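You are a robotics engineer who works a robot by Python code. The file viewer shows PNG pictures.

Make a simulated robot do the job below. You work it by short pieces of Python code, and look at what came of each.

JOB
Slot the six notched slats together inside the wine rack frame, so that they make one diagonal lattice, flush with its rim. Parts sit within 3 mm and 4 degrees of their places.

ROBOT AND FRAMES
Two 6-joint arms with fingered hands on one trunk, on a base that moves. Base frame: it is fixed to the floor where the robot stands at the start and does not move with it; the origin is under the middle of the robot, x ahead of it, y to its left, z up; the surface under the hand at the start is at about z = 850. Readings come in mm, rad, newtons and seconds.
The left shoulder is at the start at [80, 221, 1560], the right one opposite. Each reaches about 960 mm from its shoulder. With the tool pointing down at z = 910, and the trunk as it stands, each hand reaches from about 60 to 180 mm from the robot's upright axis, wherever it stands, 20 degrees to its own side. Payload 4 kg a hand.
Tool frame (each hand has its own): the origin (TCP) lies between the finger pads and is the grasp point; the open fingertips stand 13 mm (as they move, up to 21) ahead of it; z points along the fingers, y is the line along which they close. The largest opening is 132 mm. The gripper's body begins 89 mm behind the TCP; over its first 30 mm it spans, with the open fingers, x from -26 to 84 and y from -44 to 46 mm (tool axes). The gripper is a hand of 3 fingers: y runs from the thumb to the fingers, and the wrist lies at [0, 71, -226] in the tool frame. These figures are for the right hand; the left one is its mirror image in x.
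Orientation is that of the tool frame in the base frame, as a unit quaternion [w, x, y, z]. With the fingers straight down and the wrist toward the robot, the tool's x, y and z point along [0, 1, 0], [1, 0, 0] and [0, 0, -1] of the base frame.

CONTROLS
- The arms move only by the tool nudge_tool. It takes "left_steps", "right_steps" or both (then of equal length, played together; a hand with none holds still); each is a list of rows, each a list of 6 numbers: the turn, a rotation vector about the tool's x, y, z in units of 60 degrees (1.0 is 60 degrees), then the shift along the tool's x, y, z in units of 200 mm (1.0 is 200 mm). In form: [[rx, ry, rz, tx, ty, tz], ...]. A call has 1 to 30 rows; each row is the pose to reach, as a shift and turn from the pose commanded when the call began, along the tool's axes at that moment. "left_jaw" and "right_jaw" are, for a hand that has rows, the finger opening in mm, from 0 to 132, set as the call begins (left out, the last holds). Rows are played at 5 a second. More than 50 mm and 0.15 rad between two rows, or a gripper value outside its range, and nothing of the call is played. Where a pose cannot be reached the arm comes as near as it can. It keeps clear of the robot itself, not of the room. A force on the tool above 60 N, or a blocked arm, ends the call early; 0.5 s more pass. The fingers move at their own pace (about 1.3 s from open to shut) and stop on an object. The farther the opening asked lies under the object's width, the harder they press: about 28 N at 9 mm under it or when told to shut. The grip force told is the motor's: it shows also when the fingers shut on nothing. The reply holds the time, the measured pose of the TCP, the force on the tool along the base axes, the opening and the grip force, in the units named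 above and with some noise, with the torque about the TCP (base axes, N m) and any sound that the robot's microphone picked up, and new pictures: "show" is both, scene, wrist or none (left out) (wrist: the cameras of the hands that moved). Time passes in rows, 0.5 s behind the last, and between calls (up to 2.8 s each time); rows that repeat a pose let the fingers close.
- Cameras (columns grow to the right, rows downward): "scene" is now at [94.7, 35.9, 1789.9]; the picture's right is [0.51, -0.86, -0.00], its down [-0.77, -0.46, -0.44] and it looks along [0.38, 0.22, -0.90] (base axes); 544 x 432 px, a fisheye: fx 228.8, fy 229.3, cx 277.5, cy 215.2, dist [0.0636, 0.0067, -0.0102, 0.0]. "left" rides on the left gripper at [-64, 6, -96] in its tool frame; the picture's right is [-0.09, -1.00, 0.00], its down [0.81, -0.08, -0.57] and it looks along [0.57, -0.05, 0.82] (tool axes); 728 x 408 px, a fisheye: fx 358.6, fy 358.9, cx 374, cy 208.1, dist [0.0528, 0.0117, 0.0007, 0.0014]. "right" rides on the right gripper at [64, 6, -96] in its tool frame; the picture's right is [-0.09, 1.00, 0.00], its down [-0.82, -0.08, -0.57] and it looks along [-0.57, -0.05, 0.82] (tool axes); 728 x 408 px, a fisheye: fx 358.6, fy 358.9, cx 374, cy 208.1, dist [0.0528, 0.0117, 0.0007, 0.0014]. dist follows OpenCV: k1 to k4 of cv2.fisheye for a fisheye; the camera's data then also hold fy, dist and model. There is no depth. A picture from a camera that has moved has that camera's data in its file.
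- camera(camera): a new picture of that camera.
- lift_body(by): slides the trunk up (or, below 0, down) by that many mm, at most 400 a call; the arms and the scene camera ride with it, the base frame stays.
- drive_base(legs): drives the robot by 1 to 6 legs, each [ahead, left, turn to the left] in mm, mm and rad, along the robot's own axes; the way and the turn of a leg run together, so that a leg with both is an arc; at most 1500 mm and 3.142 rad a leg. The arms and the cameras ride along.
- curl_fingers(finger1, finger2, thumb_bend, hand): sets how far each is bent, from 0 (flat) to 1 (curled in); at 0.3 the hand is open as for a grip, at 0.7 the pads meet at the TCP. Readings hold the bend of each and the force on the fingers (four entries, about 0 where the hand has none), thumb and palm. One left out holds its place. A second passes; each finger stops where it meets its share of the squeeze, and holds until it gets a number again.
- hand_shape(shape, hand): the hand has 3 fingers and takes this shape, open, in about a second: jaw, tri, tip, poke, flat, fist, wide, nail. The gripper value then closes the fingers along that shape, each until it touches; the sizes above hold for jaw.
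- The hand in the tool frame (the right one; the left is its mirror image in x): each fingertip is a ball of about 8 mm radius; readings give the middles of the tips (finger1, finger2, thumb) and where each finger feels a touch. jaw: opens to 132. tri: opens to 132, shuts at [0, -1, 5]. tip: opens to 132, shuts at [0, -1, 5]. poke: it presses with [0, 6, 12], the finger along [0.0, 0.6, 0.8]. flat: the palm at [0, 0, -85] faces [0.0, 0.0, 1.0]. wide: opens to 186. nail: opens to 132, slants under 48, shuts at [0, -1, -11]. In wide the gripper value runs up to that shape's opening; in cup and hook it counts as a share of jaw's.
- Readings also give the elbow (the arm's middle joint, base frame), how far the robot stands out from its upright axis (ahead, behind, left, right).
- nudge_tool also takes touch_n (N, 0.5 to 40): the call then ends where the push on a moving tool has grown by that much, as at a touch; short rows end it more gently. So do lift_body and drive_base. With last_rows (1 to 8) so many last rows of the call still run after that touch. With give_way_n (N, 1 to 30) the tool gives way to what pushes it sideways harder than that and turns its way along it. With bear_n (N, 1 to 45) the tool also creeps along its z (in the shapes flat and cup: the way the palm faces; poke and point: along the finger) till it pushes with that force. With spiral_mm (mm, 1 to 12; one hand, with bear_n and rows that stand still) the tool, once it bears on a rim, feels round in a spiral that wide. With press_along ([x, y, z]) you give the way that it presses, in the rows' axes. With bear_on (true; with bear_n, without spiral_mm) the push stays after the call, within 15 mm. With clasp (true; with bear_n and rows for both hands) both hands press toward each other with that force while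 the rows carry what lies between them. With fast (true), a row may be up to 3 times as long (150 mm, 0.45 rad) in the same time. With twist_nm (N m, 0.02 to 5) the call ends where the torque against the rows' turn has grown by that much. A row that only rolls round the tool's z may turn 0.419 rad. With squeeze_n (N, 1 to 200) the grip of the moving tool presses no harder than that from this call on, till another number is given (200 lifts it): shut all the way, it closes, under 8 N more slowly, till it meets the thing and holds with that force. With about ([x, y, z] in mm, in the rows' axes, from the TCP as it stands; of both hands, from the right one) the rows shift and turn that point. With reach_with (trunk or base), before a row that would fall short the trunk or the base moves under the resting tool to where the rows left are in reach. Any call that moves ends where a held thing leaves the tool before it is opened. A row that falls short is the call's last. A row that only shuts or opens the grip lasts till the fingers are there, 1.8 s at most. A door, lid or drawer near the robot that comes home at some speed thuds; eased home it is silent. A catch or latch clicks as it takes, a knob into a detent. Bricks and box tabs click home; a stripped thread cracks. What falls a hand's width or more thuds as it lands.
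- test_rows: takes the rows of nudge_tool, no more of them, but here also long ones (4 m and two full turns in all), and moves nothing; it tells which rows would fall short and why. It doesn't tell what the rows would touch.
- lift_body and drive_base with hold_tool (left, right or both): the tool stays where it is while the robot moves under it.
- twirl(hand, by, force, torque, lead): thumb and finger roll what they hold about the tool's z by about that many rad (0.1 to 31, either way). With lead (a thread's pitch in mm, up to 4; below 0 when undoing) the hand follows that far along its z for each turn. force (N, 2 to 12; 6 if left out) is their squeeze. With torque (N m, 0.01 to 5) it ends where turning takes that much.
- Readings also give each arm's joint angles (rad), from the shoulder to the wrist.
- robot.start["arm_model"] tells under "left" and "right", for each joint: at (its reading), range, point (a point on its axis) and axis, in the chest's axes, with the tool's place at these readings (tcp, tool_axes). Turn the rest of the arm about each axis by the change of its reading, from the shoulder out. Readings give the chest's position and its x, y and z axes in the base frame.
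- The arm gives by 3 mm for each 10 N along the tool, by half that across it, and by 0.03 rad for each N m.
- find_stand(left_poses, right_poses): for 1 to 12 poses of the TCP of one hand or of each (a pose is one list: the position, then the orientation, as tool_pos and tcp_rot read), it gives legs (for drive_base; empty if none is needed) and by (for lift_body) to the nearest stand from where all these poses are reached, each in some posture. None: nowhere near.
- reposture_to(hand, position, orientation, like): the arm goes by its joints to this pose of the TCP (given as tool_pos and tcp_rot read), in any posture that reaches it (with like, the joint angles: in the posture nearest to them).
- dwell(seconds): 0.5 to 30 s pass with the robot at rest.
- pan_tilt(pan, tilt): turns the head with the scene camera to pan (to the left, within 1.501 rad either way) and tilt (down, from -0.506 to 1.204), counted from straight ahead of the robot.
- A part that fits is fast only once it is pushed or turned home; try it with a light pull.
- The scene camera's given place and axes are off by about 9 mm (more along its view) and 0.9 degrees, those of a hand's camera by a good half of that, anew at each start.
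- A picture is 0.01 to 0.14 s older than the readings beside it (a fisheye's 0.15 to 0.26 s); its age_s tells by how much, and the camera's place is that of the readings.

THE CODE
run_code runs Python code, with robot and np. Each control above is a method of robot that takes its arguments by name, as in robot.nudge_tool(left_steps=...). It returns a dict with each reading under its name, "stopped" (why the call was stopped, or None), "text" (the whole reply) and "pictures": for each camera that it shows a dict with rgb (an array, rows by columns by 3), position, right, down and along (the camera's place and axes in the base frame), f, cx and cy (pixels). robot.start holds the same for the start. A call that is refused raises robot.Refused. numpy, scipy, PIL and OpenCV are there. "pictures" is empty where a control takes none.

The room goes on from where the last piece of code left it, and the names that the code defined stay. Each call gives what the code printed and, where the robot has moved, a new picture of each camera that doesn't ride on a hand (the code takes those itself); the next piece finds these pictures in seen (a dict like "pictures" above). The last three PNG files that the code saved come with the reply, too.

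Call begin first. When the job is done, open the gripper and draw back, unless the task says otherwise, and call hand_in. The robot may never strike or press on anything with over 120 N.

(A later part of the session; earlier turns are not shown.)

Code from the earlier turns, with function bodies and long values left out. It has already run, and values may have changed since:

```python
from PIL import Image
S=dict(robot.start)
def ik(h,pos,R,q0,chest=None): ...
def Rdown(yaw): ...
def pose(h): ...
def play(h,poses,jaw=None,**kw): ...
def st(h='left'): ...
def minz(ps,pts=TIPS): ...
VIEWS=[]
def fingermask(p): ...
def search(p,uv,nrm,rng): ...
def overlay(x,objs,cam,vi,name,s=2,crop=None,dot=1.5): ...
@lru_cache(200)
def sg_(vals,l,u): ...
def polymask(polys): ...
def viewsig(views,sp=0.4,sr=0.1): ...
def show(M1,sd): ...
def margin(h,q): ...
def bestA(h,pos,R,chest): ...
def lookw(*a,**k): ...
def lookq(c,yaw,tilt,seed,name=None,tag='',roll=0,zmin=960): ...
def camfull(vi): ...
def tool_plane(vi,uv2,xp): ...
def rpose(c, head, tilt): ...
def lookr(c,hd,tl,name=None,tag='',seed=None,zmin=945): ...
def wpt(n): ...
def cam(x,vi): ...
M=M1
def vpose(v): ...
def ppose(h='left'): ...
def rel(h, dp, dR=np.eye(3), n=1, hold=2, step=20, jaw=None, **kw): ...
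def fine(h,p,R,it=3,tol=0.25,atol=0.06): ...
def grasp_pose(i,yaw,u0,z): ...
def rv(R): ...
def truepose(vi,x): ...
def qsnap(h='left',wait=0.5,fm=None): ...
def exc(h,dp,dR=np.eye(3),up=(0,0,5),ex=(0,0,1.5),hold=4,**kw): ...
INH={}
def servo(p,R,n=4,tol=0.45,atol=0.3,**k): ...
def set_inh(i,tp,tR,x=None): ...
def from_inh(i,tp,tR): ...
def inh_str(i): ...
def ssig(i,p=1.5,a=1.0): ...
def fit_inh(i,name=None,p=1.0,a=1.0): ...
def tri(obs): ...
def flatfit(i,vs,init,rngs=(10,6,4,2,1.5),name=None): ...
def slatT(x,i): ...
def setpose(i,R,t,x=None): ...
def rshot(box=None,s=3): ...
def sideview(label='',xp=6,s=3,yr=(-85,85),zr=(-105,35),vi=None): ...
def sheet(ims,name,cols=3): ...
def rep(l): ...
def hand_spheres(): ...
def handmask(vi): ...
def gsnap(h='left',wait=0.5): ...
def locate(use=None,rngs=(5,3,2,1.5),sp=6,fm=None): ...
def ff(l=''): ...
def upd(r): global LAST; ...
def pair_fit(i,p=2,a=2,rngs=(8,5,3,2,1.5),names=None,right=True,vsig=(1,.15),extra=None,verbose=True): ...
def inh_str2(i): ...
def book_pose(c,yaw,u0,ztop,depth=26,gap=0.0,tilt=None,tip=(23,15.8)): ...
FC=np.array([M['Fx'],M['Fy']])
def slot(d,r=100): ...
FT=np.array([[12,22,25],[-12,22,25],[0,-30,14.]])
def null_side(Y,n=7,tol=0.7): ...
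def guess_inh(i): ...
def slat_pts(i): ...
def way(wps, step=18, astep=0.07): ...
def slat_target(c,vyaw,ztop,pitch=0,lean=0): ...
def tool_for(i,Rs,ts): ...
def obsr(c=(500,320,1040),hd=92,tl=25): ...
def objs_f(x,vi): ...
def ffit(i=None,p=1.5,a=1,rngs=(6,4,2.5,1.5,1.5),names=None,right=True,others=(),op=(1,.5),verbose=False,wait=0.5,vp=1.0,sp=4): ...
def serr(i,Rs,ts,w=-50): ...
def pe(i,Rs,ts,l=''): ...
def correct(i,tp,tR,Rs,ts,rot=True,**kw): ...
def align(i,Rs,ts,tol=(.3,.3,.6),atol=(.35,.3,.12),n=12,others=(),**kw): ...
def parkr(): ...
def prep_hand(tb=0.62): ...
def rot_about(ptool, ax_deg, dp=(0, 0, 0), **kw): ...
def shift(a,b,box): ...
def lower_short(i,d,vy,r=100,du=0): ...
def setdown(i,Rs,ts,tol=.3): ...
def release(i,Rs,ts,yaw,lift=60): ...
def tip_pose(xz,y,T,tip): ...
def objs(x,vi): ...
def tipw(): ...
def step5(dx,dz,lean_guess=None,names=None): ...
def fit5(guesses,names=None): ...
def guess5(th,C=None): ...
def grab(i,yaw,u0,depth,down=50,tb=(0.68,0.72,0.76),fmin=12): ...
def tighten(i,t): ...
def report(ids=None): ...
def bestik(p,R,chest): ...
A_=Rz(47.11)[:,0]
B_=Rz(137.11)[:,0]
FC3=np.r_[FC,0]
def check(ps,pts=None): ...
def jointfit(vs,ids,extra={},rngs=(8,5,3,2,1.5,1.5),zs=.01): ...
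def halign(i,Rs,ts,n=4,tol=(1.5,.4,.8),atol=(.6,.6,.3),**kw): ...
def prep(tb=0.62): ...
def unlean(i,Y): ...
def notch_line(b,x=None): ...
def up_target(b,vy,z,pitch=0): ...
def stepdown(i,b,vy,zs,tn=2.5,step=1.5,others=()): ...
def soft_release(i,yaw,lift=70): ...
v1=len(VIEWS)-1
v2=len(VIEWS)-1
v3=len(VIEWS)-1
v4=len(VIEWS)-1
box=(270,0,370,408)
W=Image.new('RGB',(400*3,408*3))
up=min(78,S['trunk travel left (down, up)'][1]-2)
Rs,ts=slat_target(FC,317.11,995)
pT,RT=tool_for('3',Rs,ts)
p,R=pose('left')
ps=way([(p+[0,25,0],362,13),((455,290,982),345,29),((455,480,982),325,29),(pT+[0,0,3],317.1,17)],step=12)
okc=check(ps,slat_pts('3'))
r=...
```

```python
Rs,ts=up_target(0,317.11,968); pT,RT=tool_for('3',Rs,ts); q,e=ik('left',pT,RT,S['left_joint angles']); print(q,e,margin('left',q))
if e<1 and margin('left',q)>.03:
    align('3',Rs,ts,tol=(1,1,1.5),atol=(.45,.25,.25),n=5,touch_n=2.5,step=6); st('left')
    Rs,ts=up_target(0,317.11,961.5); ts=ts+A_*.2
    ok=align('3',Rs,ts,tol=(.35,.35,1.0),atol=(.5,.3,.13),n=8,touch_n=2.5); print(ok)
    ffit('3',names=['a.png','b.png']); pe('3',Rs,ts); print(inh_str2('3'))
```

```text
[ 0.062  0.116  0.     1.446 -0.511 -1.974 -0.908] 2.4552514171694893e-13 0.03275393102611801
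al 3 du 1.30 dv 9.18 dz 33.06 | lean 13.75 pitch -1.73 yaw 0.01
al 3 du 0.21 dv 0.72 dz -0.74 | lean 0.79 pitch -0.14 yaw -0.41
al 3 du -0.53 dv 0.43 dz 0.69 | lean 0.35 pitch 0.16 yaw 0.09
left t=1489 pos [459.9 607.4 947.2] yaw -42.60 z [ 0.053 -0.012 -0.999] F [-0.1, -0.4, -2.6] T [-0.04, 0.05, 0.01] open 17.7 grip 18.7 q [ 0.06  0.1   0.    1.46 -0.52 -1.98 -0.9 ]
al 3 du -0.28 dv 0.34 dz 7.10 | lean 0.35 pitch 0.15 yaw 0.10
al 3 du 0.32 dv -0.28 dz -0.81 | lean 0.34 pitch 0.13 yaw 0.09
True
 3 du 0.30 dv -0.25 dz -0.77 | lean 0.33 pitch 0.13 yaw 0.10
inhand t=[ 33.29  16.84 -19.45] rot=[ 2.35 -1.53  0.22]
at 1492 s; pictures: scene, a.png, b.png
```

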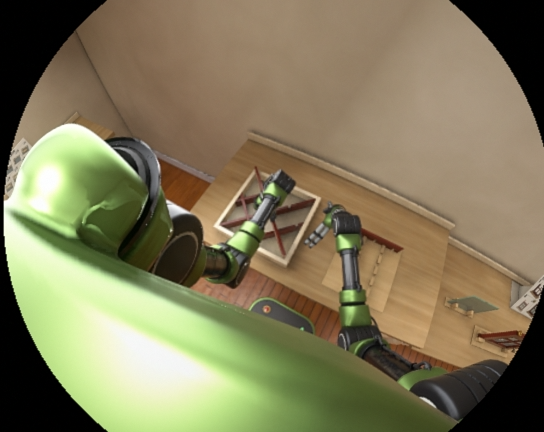

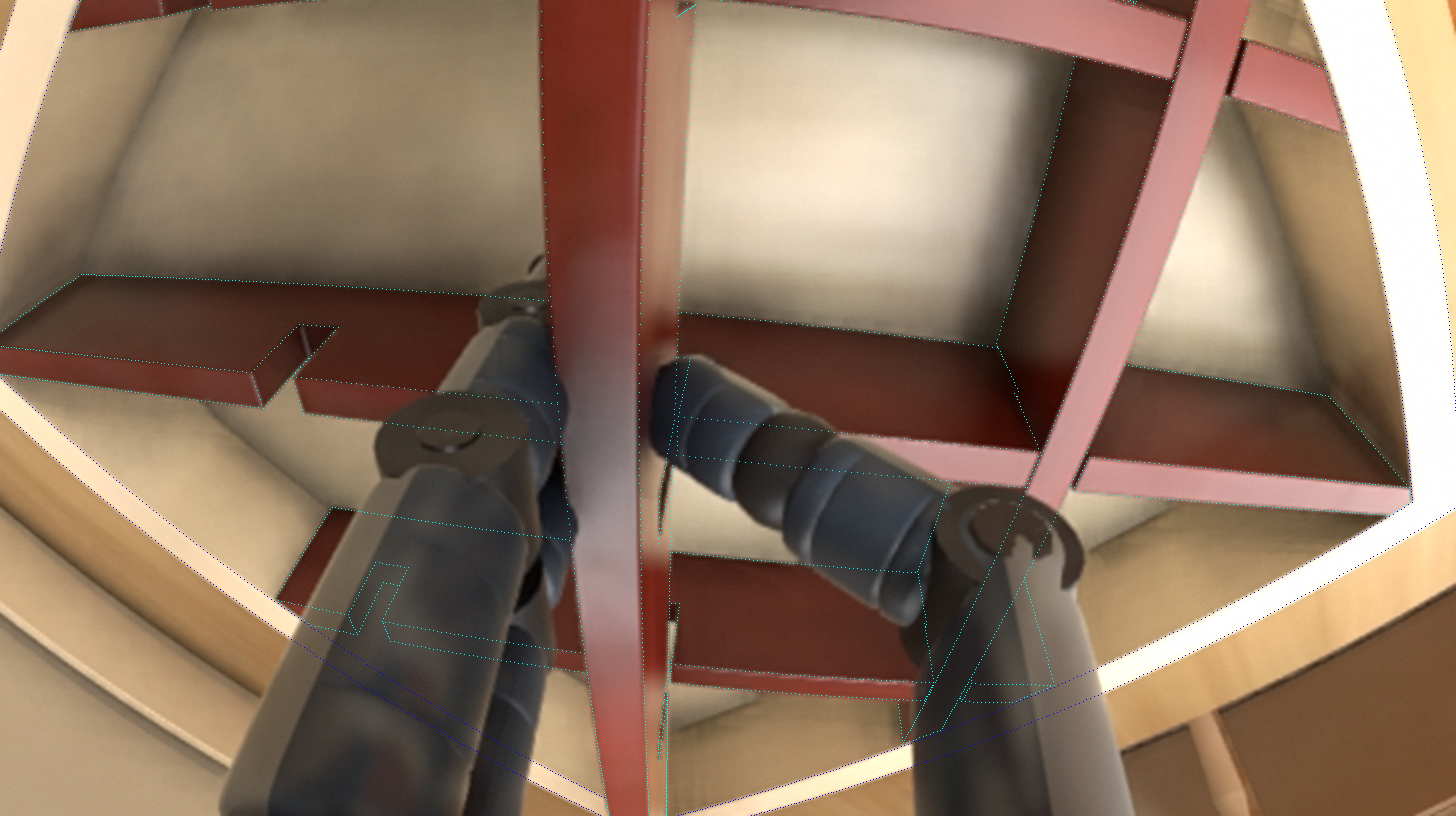

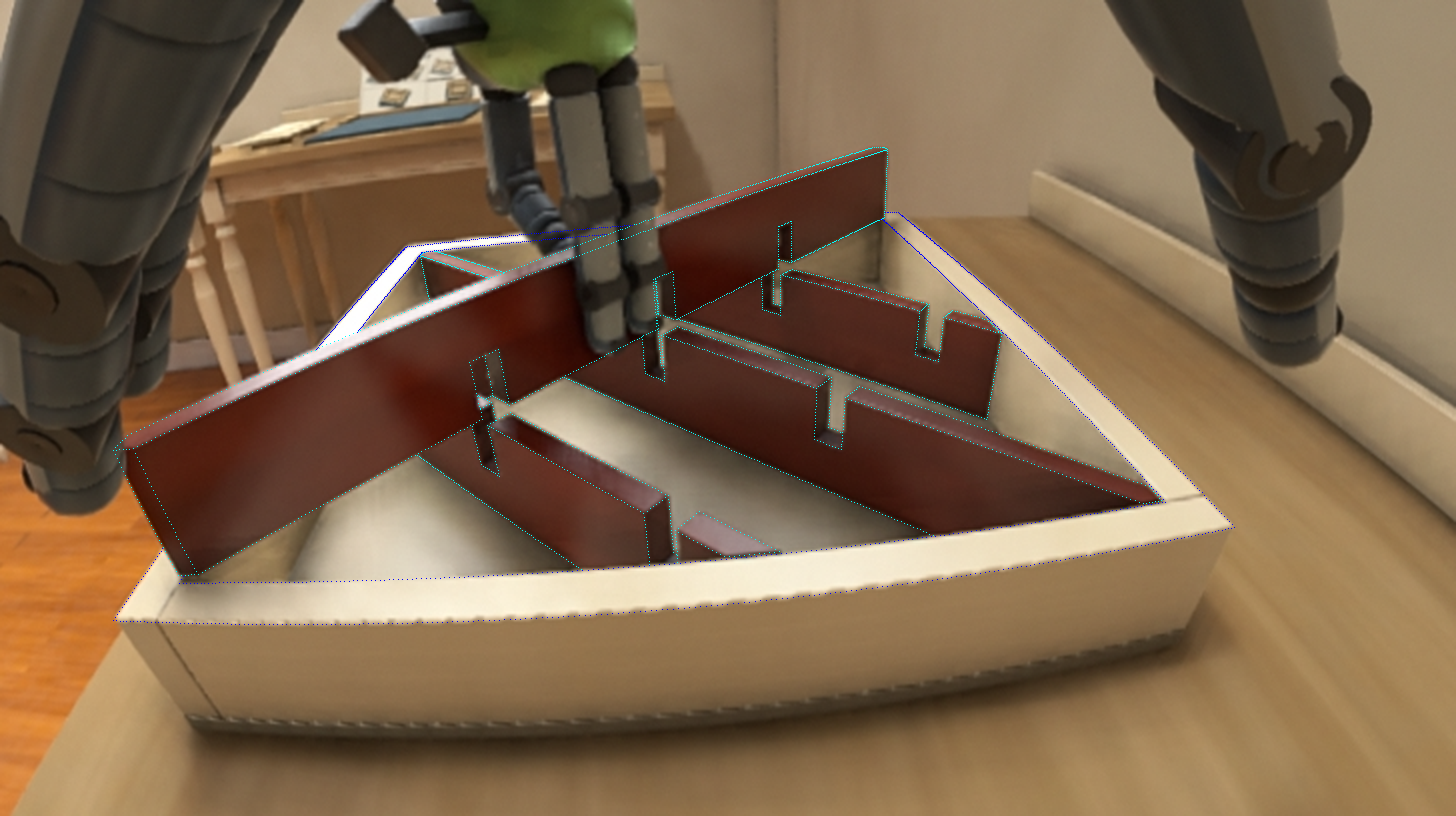

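```python
r=rel('left',[0,0,-5]+A_*.2,step=1,touch_n=2); print(r['stopped']); ff(); print(S['left_torque'])
ffit('3',names=['a.png','b.png']); pe('3',*up_target(0,317.11,958.5)); print(inh_str2('3'))
```

```text
None
 F [-0.01, 0.09, -1.75] fing [9.7, 9.1, 0.0, 0.1, 18.9, 0.1] tips [[-12.0, 28.3, 16.8], [12.0, 27.3, 17.4], [0.3, 5.3, -3.1]] bend [0.53, 0.53, 0.79] touch [[-12.0, 23.1, -15.4], [11.5, 23.1, -14.3], [0.2, 11.1, -3.4]]
[-0.03, 0.06, -0.01]
 3 du -0.32 dv -0.45 dz -2.47 | lean 0.40 pitch 0.16 yaw 0.05
inhand t=[ 33.2   16.83 -19.46] rot=[ 2.35 -1.5   0.2 ]
at 1495 s; pictures: scene, a.png, b.png
```

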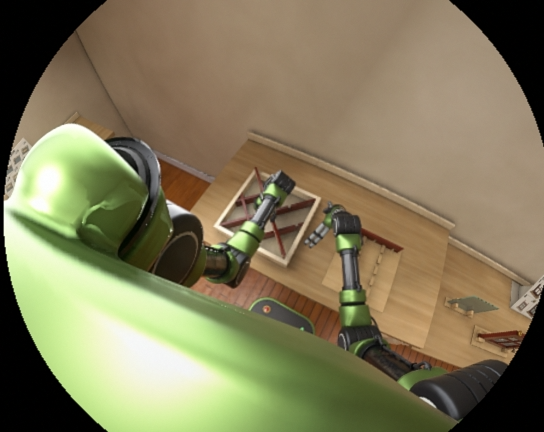

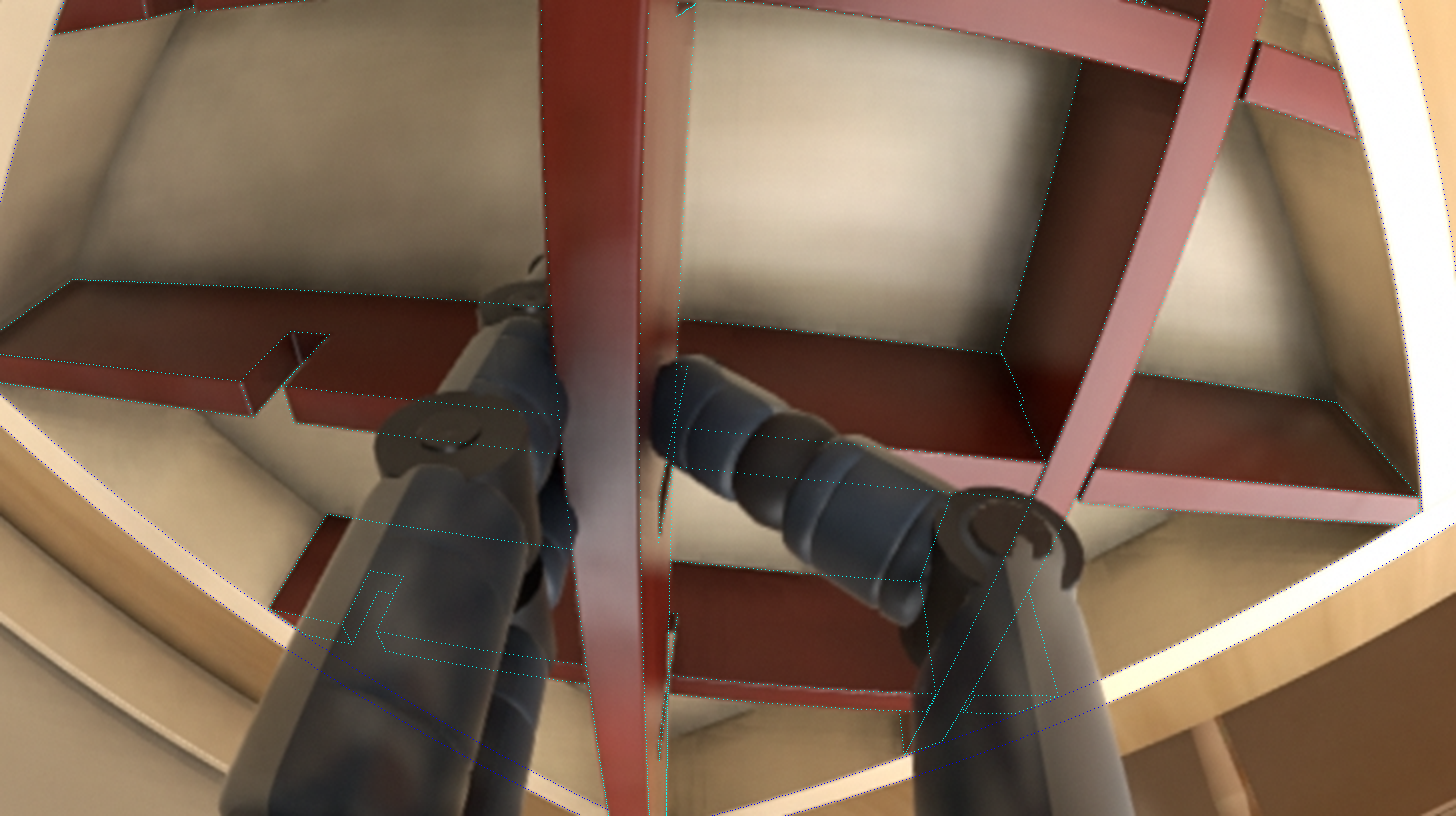

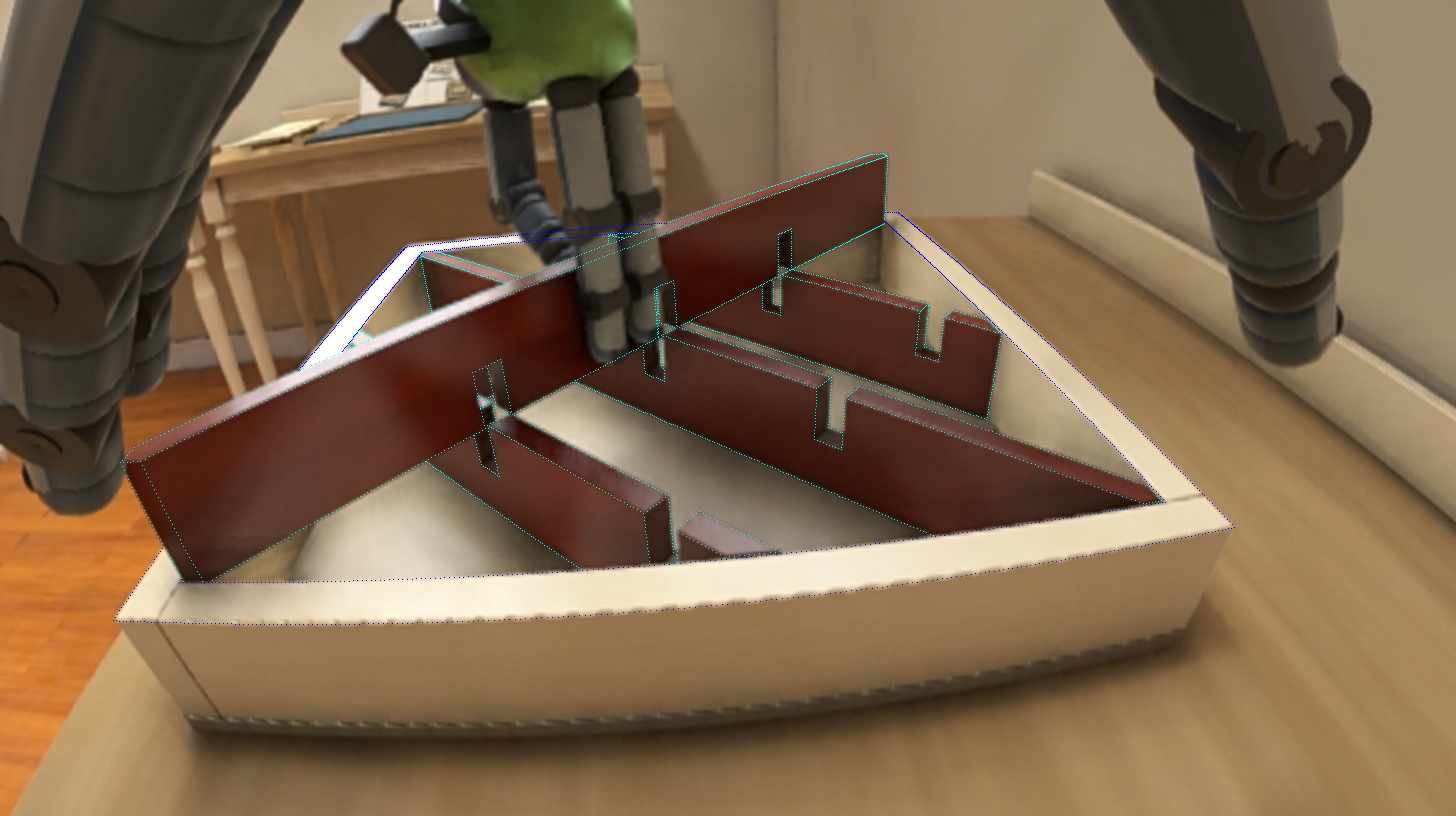

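```python
ok=stepdown('3',0,317.11,(949,942,936))
if ok:
    align('3',*up_target(0,317.11,936),tol=(.35,.35,1.0),atol=(.8,.5,.3),n=3,touch_n=2.5); ff()
    r=rel('left',[0,0,-6],step=1,touch_n=2.5); print(r['stopped']); ff(); print(S['left_torque'])
ffit('3',names=['a.png','b.png']); pe('3',*up_target(0,317.11,933.5)); print(inh_str2('3'))
```

```text
3 du -0.32 dv -0.45 dz 7.03 | lean 0.39 pitch 0.17 yaw 0.05
949 None [-0.23, 0.12, -1.86] [0.02, 0.04, -0.01] [9.5, 9.2, 0.1, 0.0, 19.0, 0.0]
 3 du -0.00 dv 0.55 dz 6.80 | lean 0.20 pitch 0.02 yaw -0.04
942 None [-0.22, 0.05, -1.6] [-0.04, 0.02, 0.0] [9.7, 9.3, 0.0, 0.0, 19.0, 0.0]
 3 du -0.24 dv -0.02 dz 6.21 | lean 0.43 pitch -0.02 yaw 0.01
936 None [1.11, 0.54, -1.5] [-0.04, 0.06, 0.03] [9.7, 9.3, 0.1, 0.0, 19.1, 0.1]
al 3 du 0.32 dv -0.40 dz -0.29 | lean 0.43 pitch -0.58 yaw 0.05
al 3 du 0.26 dv -0.10 dz 0.04 | lean 0.16 pitch -0.36 yaw -0.21
 F [-0.07, 0.32, -1.71] fing [9.6, 9.2, 0.1, 0.1, 19.3, 0.0] tips [[-12.0, 28.3, 16.8], [12.0, 27.3, 17.4], [0.3, 5.3, -3.1]] bend [0.53, 0.53, 0.8] touch [[-11.1, 23.9, -15.7], [12.2, 24.1, -14.4], [-0.2, 10.2, -2.8]]
STOPPED: stopped in row 7 (left hand): the force on the tool changed by as much as was asked; the commanded pose now li
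stopped in row 7 (left hand): the force on the tool changed by as much as was asked; the commanded pose now lies on the row's line, as far along as the tool got
 F [0.19, 0.41, -1.6] fing [9.8, 9.5, 0.1, 0.0, 19.2, 0.0] tips [[-12.0, 28.3, 16.8], [11.8, 28.6, 16.8], [0.3, 5.3, -3.1]] bend [0.53, 0.53, 0.8] touch [[-11.0, 23.2, -16.1], [11.7, 23.6, -14.6], [0.5, 11.2, -3.3]]
[-0.01, 0.06, 0.02]
 3 du 0.34 dv -0.12 dz -2.46 | lean 0.26 pitch -0.50 yaw -0.19
inhand t=[ 33.43  17.17 -19.14] rot=[ 2.14 -2.71  0.4 ]
at 1510 s; pictures: scene, a.png, b.png
```

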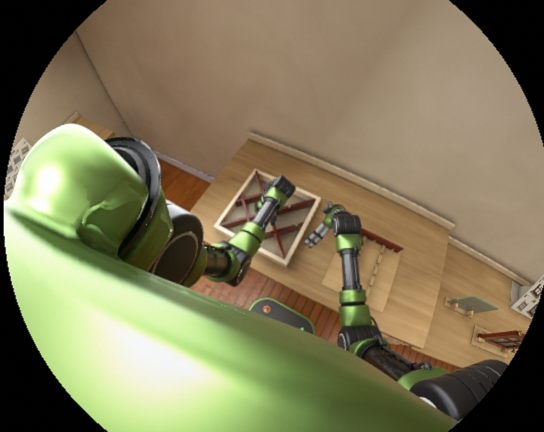

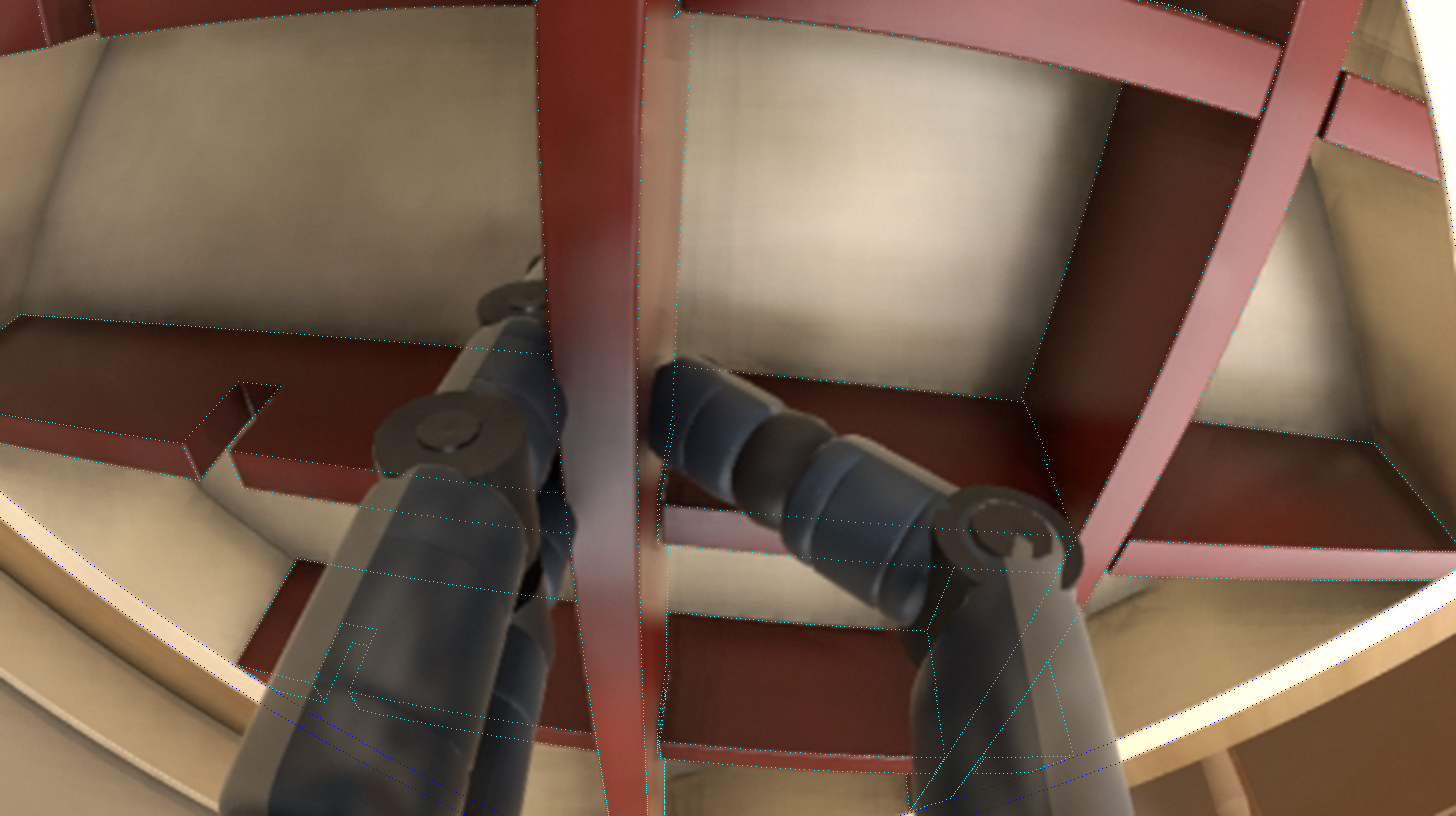

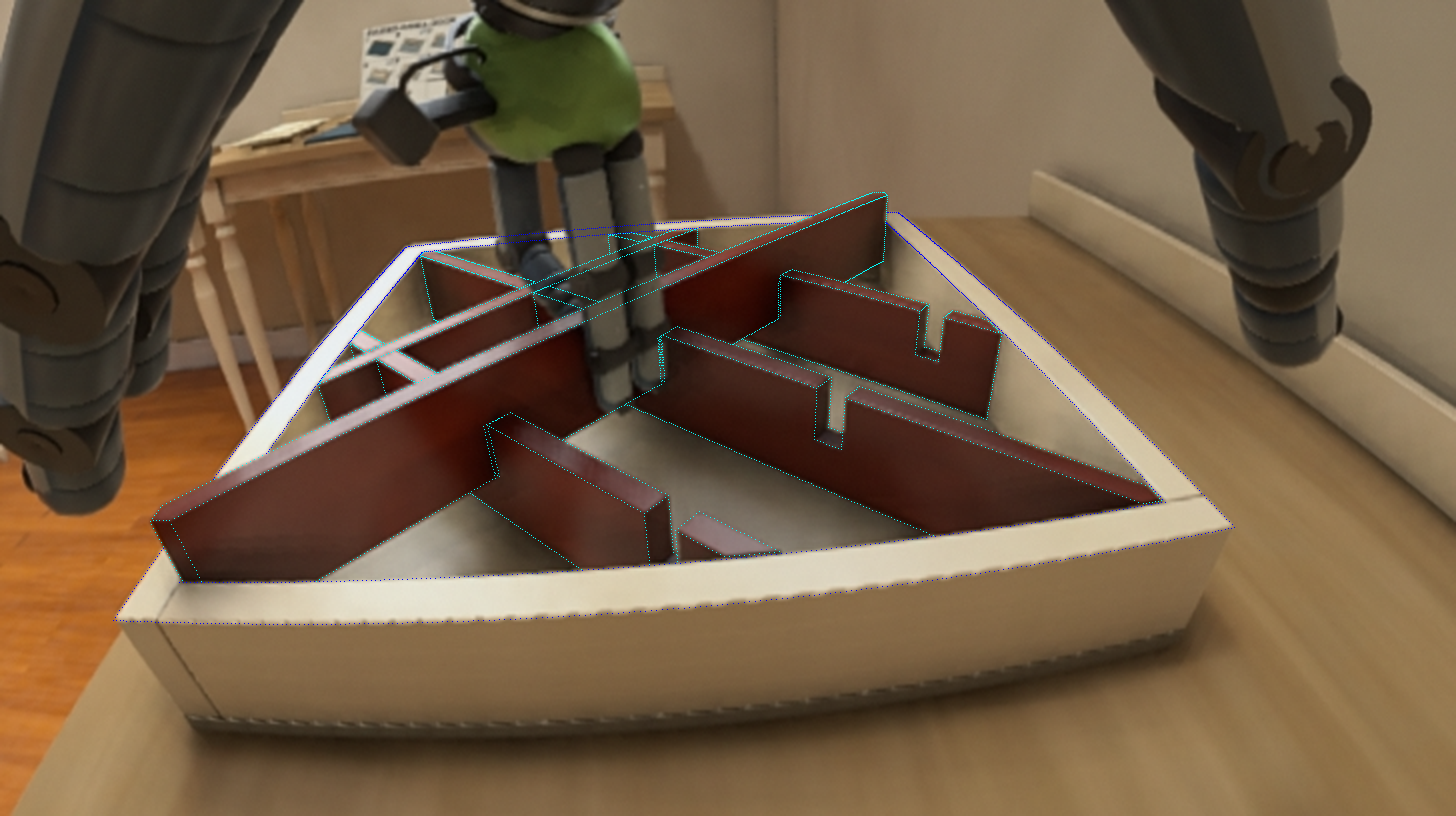

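```python
for zt in (926,920,915,911):
    tp,tR,vs=ffit('3'); Rs,ts=up_target(0,317.11,zt); ts=ts+A_*.25; d,a=pe('3',Rs,ts)
    if abs(a[1])>1.0: print('pitch'); break
    dd=np.where(np.abs(d)<.2,0,d)
    r=rel('left',Rs@(-dd),step=1.2,touch_n=4); upd(robot.dwell(seconds=.8)); print(zt,r['stopped'],S['left_mean force'],S['left_torque'],S['left_finger forces'])
    if S['left_mean force'][2]>1.5: break
ffit('3',names=['a.png','b.png']); pe('3',*up_target(0,317.11,908.7)); print(inh_str2('3'))
```

```text
3 du 0.56 dv -0.11 dz 5.05 | lean 0.25 pitch -0.51 yaw -0.19
926 None [-0.06, 0.32, -1.68] [0.01, 0.05, 0.04] [9.8, 9.4, 0.1, 0.0, 19.2, 0.1]
 3 du -0.01 dv 0.10 dz 6.01 | lean 0.22 pitch -0.53 yaw -0.14
920 None [-0.17, 0.15, -1.91] [-0.01, 0.08, 0.01] [9.8, 9.3, 0.1, 0.1, 19.3, 0.0]
 3 du -0.42 dv 0.18 dz 4.98 | lean 0.12 pitch -0.53 yaw -0.15
915 None [0.26, 0.07, -1.69] [0.0, 0.07, -0.03] [9.9, 9.4, 0.1, 0.0, 19.4, 0.1]
 3 du 0.17 dv 0.17 dz 4.25 | lean -0.05 pitch -0.57 yaw -0.19
911 None [0.1, 0.05, -1.81] [-0.02, 0.04, -0.02] [9.9, 9.4, 0.0, 0.0, 19.3, 0.0]
 3 du -0.27 dv 0.19 dz 2.52 | lean 0.03 pitch -0.52 yaw -0.21
inhand t=[ 33.39  17.35 -19.22] rot=[ 2.34 -2.72  0.44]
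at 1522 s; pictures: scene, a.png, b.png
```

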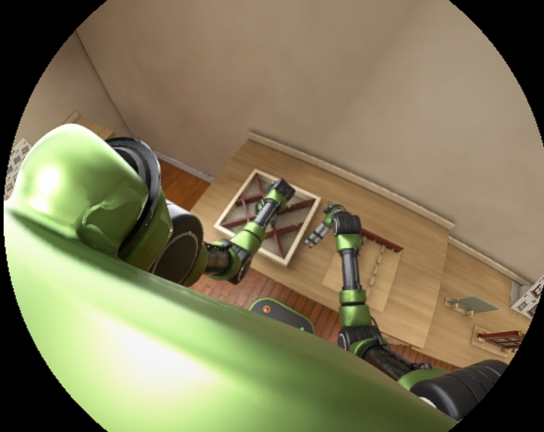

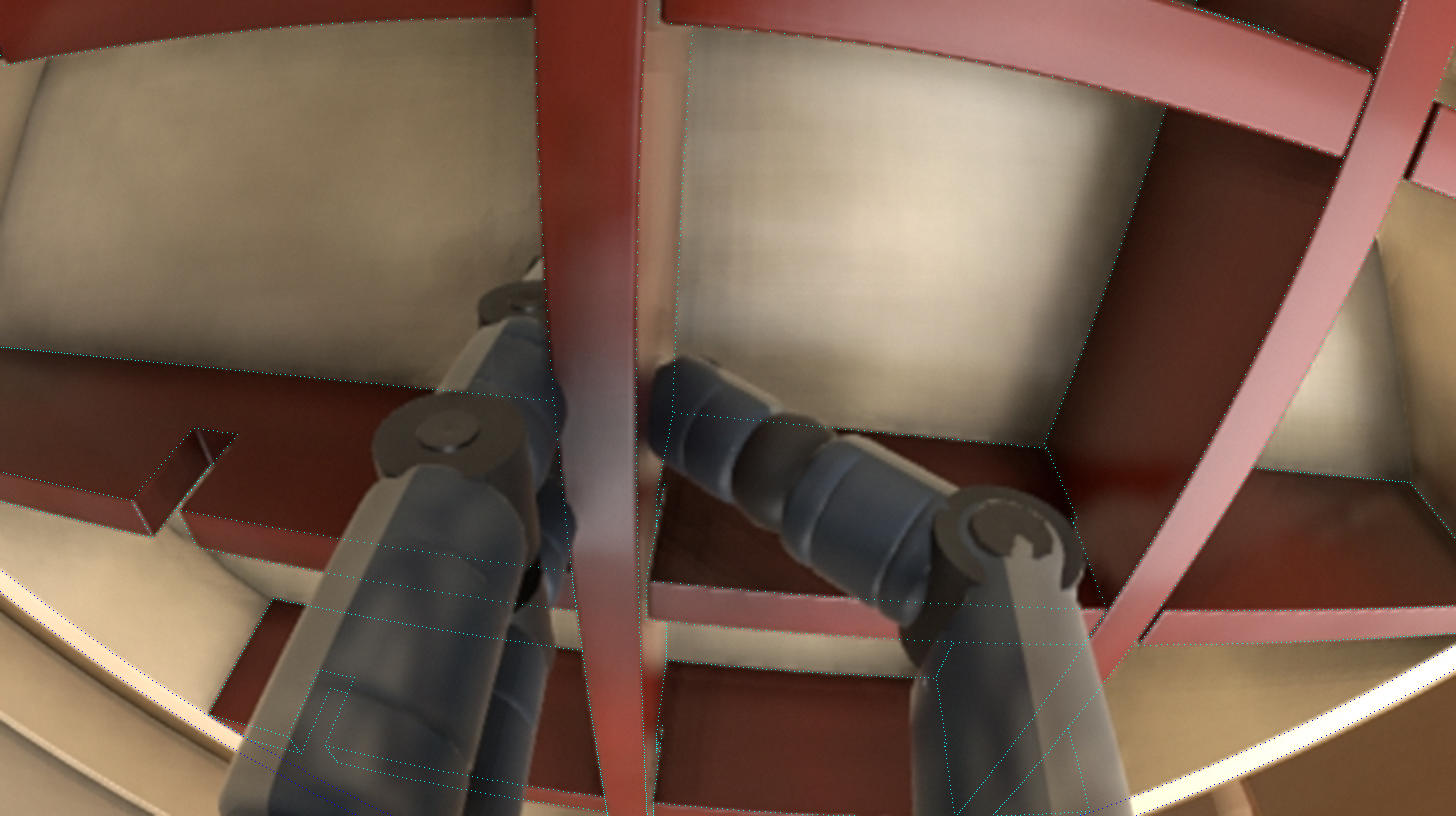

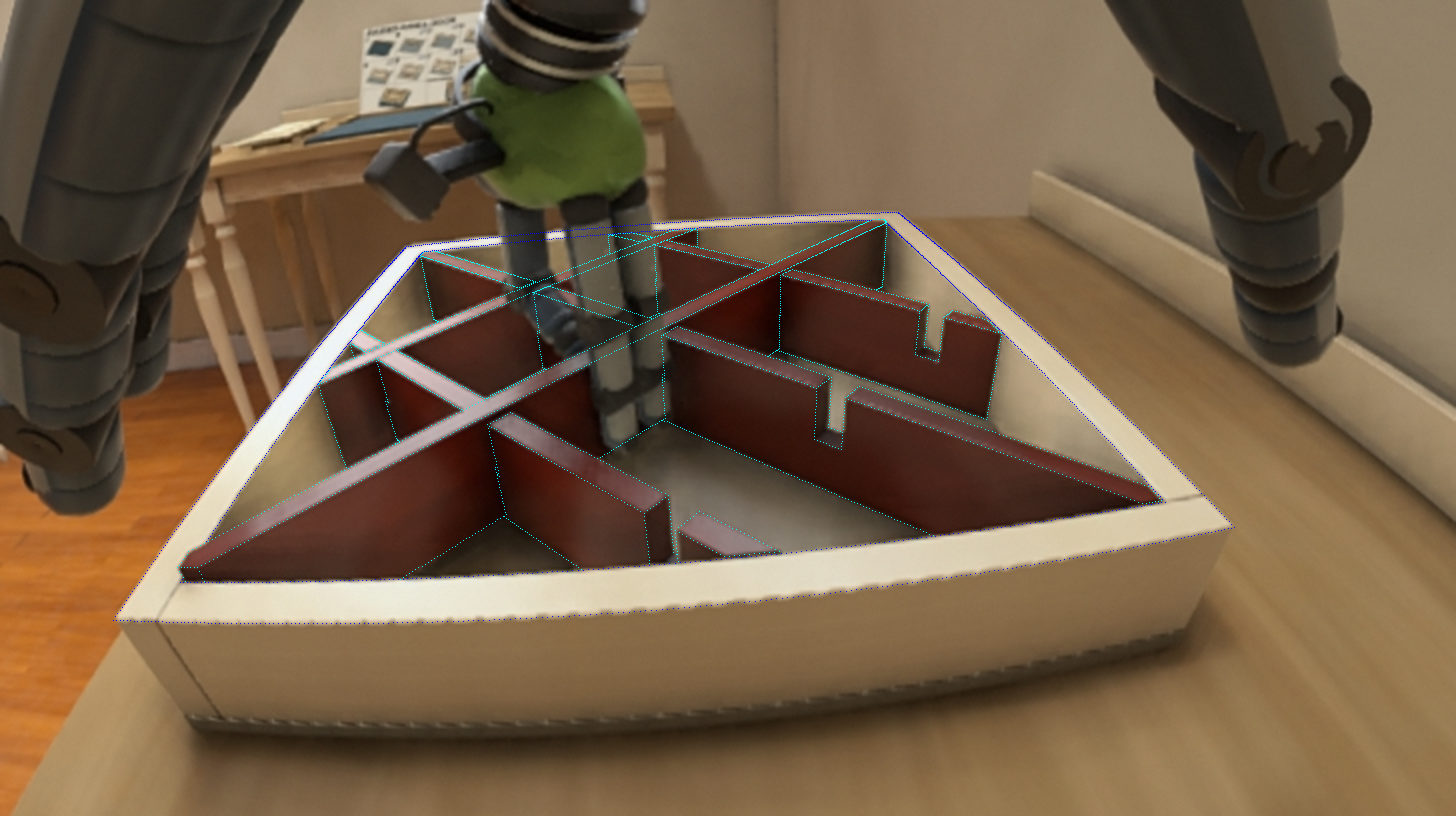

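```python
r=rel('left',[0,0,-3.5],step=.8,touch_n=4); print(r['stopped']); ff()
ffit('3'); d,a=pe('3',*up_target(0,317.11,908.7))
if d[2]>.3 or S['left_mean force'][2]<0:
    r=rel('left',[0,0,-1.0],step=.8,touch_n=4); print(r['stopped']); ff()
ffit('3',names=['a.png','b.png'],others=('1','4','5','2')); pe('3',*up_target(0,317.11,908.7)); print(inh_str2('3')); report('14523')
```

```text
None
 F [-0.81, 0.0, -0.09] fing [10.0, 9.5, 0.1, 0.1, 19.6, 0.1] tips [[-12.0, 28.3, 16.8], [11.8, 28.6, 16.8], [0.3, 5.3, -3.1]] bend [0.53, 0.53, 0.8] touch [[-11.2, 23.5, -16.5], [11.9, 24.2, -16.6], [0.2, 10.9, -2.6]]
 3 du -0.15 dv 0.17 dz -0.10 | lean 0.07 pitch 0.14 yaw -0.23
None
 F [-0.51, 0.17, 1.91] fing [10.1, 9.6, 0.1, 0.0, 20.2, 0.0] tips [[-12.0, 28.3, 16.8], [11.8, 28.6, 16.8], [0.1, 4.3, -3.4]] bend [0.53, 0.53, 0.8] touch [[-10.8, 23.1, -17.0], [12.2, 24.0, -15.9], [-0.1, 10.8, -2.6]]
 3 du -0.27 dv 0.03 dz -0.26 | lean 0.02 pitch 0.09 yaw -0.18
inhand t=[ 33.11  17.4  -19.85] rot=[ 2.33 -2.14  0.5 ]
1 a -100.30 b -0.26 top 908.78 yaw -0.02 lean -0.09 pitch 0.00
4 a 98.98 b 0.03 top 908.52 yaw 0.05 lean -0.09 pitch 0.00
5 a -0.29 b 0.14 top 908.66 yaw -0.05 lean 0.05 pitch 0.00
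2 a -0.39 b 99.76 top 908.47 yaw -0.02 lean 0.60 pitch -0.06
3 a -0.47 b -0.07 top 908.44 yaw -0.18 lean 0.02 pitch 0.09
at 1528 s; pictures: scene, a.png, b.png
```

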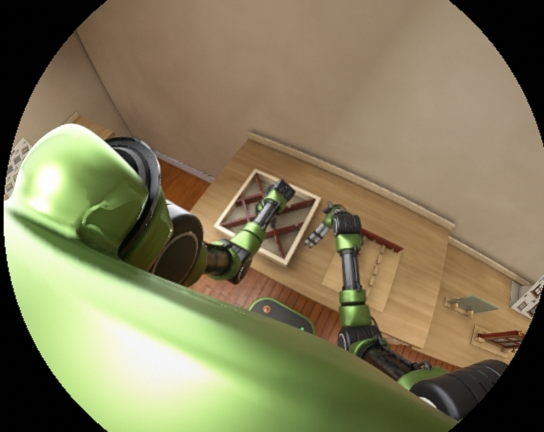

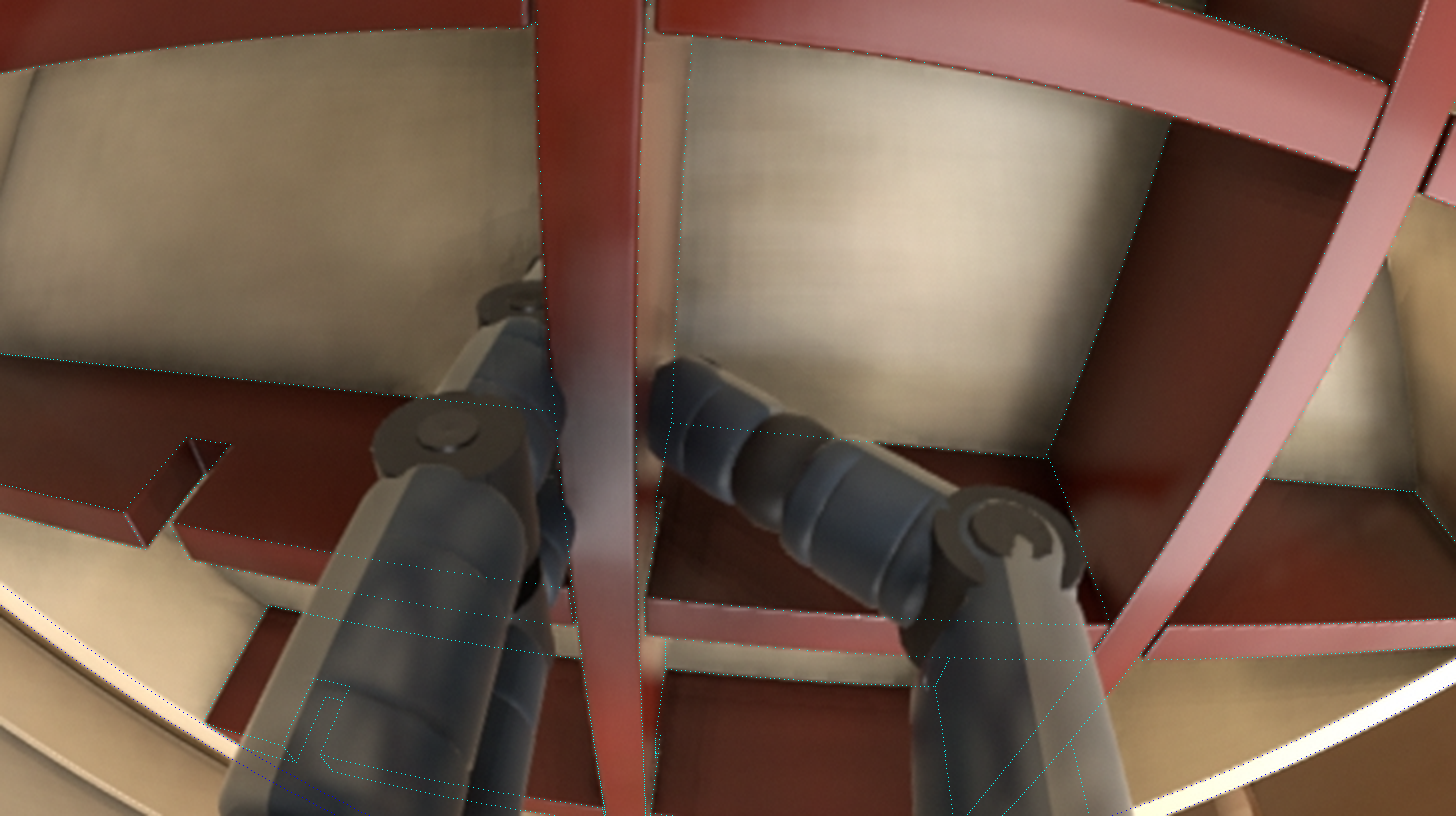

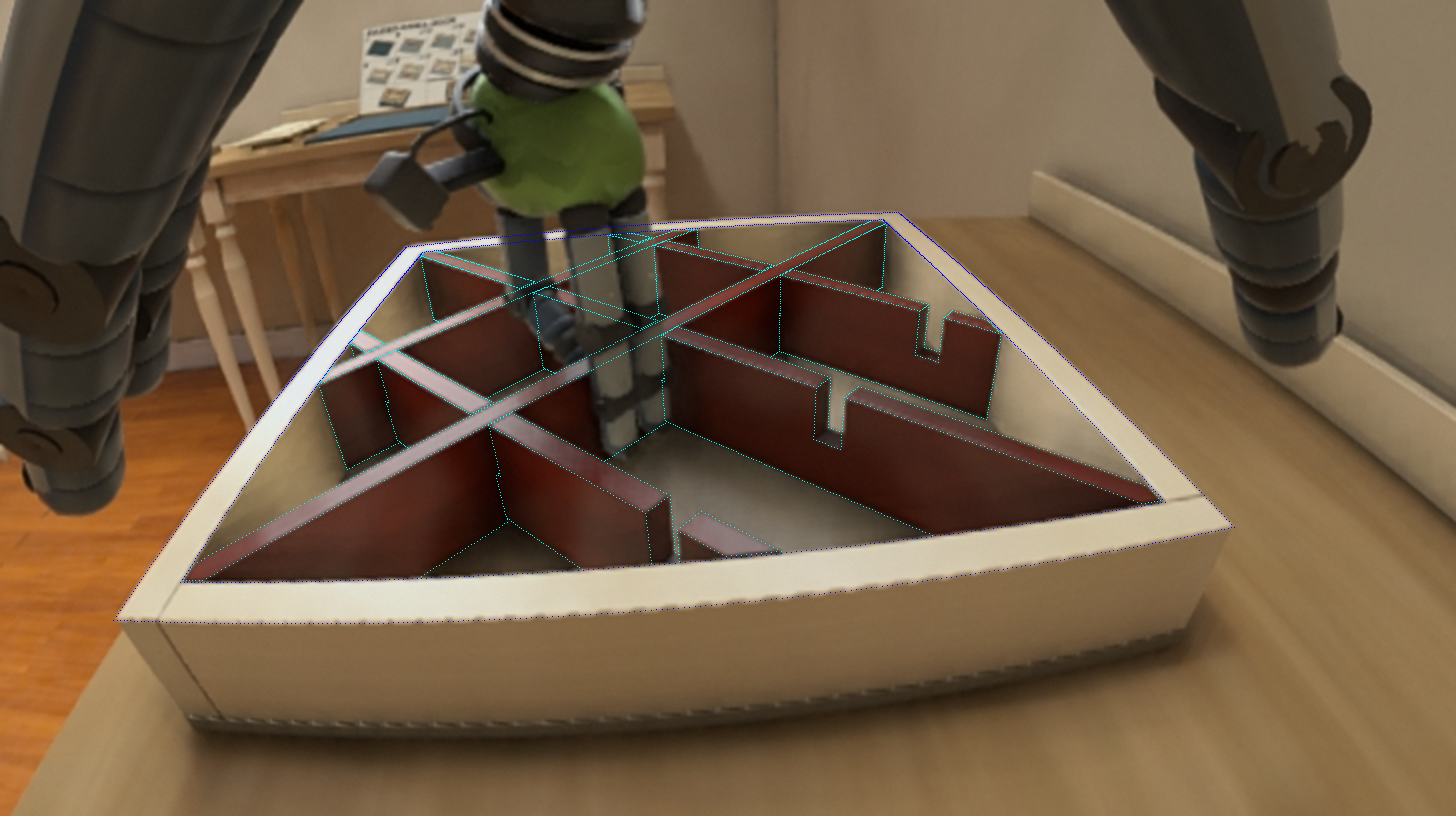

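```python
soft_release('3',317.1,lift=55)
ffit('3',p=1,a=.5,others=('1','4','5','2')); report(); st('left')
VS2=[len(VIEWS)-2,len(VIEWS)-1]
p,R=pose('left')
for wp in ([(p+[0,0,20],317,14),(FC3-A_*60-B_*50+[0,0,985],317,30)],[(FC3-A_*20-B_*70+[0,0,1000],317,30)],[(FC3-A_*100+B_*0+[0,0,1005],317,32)]):
    ps=way(wp)
    if check(ps,FT):
        play('left',ps+[ps[-1]]); vi=gsnap(wait=.8); VS2.append(vi)
for j in '145': M[j+'lean']=0; M[j+'pitch']=0
sd=jointfit(VS2,'14523',{'2z':.5,'3z':.5,'3pitch':.2}); report(); print(np.round(notch_line(-100),2))
overlay(M,objs_f,cam,VS2[-1],'a.png')
```

```text
thumb [0.52, 0.52, 0.77] [1.0, 0.9, 0.1, 0.1, 0.3, 0.0] side 1.84
STOPPED: stopped in row 4 (left hand): the held thing left the tool; the commanded pose is now the measured one
free F [-0.12, 0.1, 0.24] fing [0.0, 0.0, 0.1, 0.0, 0.0, 0.1] tips [[-11.6, 29.2, 16.7], [12.2, 29.5, 17.6], [-0.7, -19.2, 3.9]] bend [0.53, 0.53, 0.64] touch None
None
1 a -100.31 b 0.04 top 908.78 yaw -0.09 lean -0.11 pitch 0.00
2 a -0.86 b 99.71 top 908.47 yaw 0.01 lean 0.69 pitch -0.06
3 a -0.38 b -0.04 top 908.47 yaw 0.03 lean 0.19 pitch 0.00
4 a 99.07 b -0.01 top 908.52 yaw -0.01 lean -0.20 pitch 0.00
5 a -0.28 b 0.02 top 908.66 yaw 0.01 lean 0.17 pitch 0.00
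left t=1537 pos [462.7 603.2 941.7] yaw -42.61 z [ 0.055 -0.002 -0.998] F [-0.1, 0.0, 0.6] T [0.02, 0.01, 0.01] open 35.9 grip 0.0 q [ 0.04  0.11  0.    1.44 -0.52 -1.97 -0.87]
ik worst 0.0 margin 0.05 q end [ 0.11 -0.01  0.    1.71 -0.14 -1.81 -0.88] minz 945 x range 442..522
ik worst 0.0 margin 0.17 q end [ 0.14  0.11  0.    1.62 -0.14 -1.83 -0.91] minz 963 x range 492..564
ik worst 0.0 margin 0.16 q end [ 0.17 -0.19  0.    1.94 -0.11 -1.84 -0.94] minz 976 x range 414..547
1 a -100.26 b -0.05 top 908.78 yaw -0.18 lean 0.00 pitch 0.00
2 a -0.47 b 99.96 top 908.48 yaw 0.12 lean 0.69 pitch -0.06
3 a -0.47 b -0.02 top 908.53 yaw 0.07 lean 0.19 pitch -0.01
4 a 99.28 b 0.23 top 908.52 yaw 0.05 lean 0.00 pitch 0.00
5 a -0.25 b -0.04 top 908.66 yaw -0.01 lean 0.00 pitch 0.00
[[-0.58 -0.04]
 [-0.27 -0.04]
 [-0.64  0.23]]
at 1545 s; pictures: scene, a.png
```

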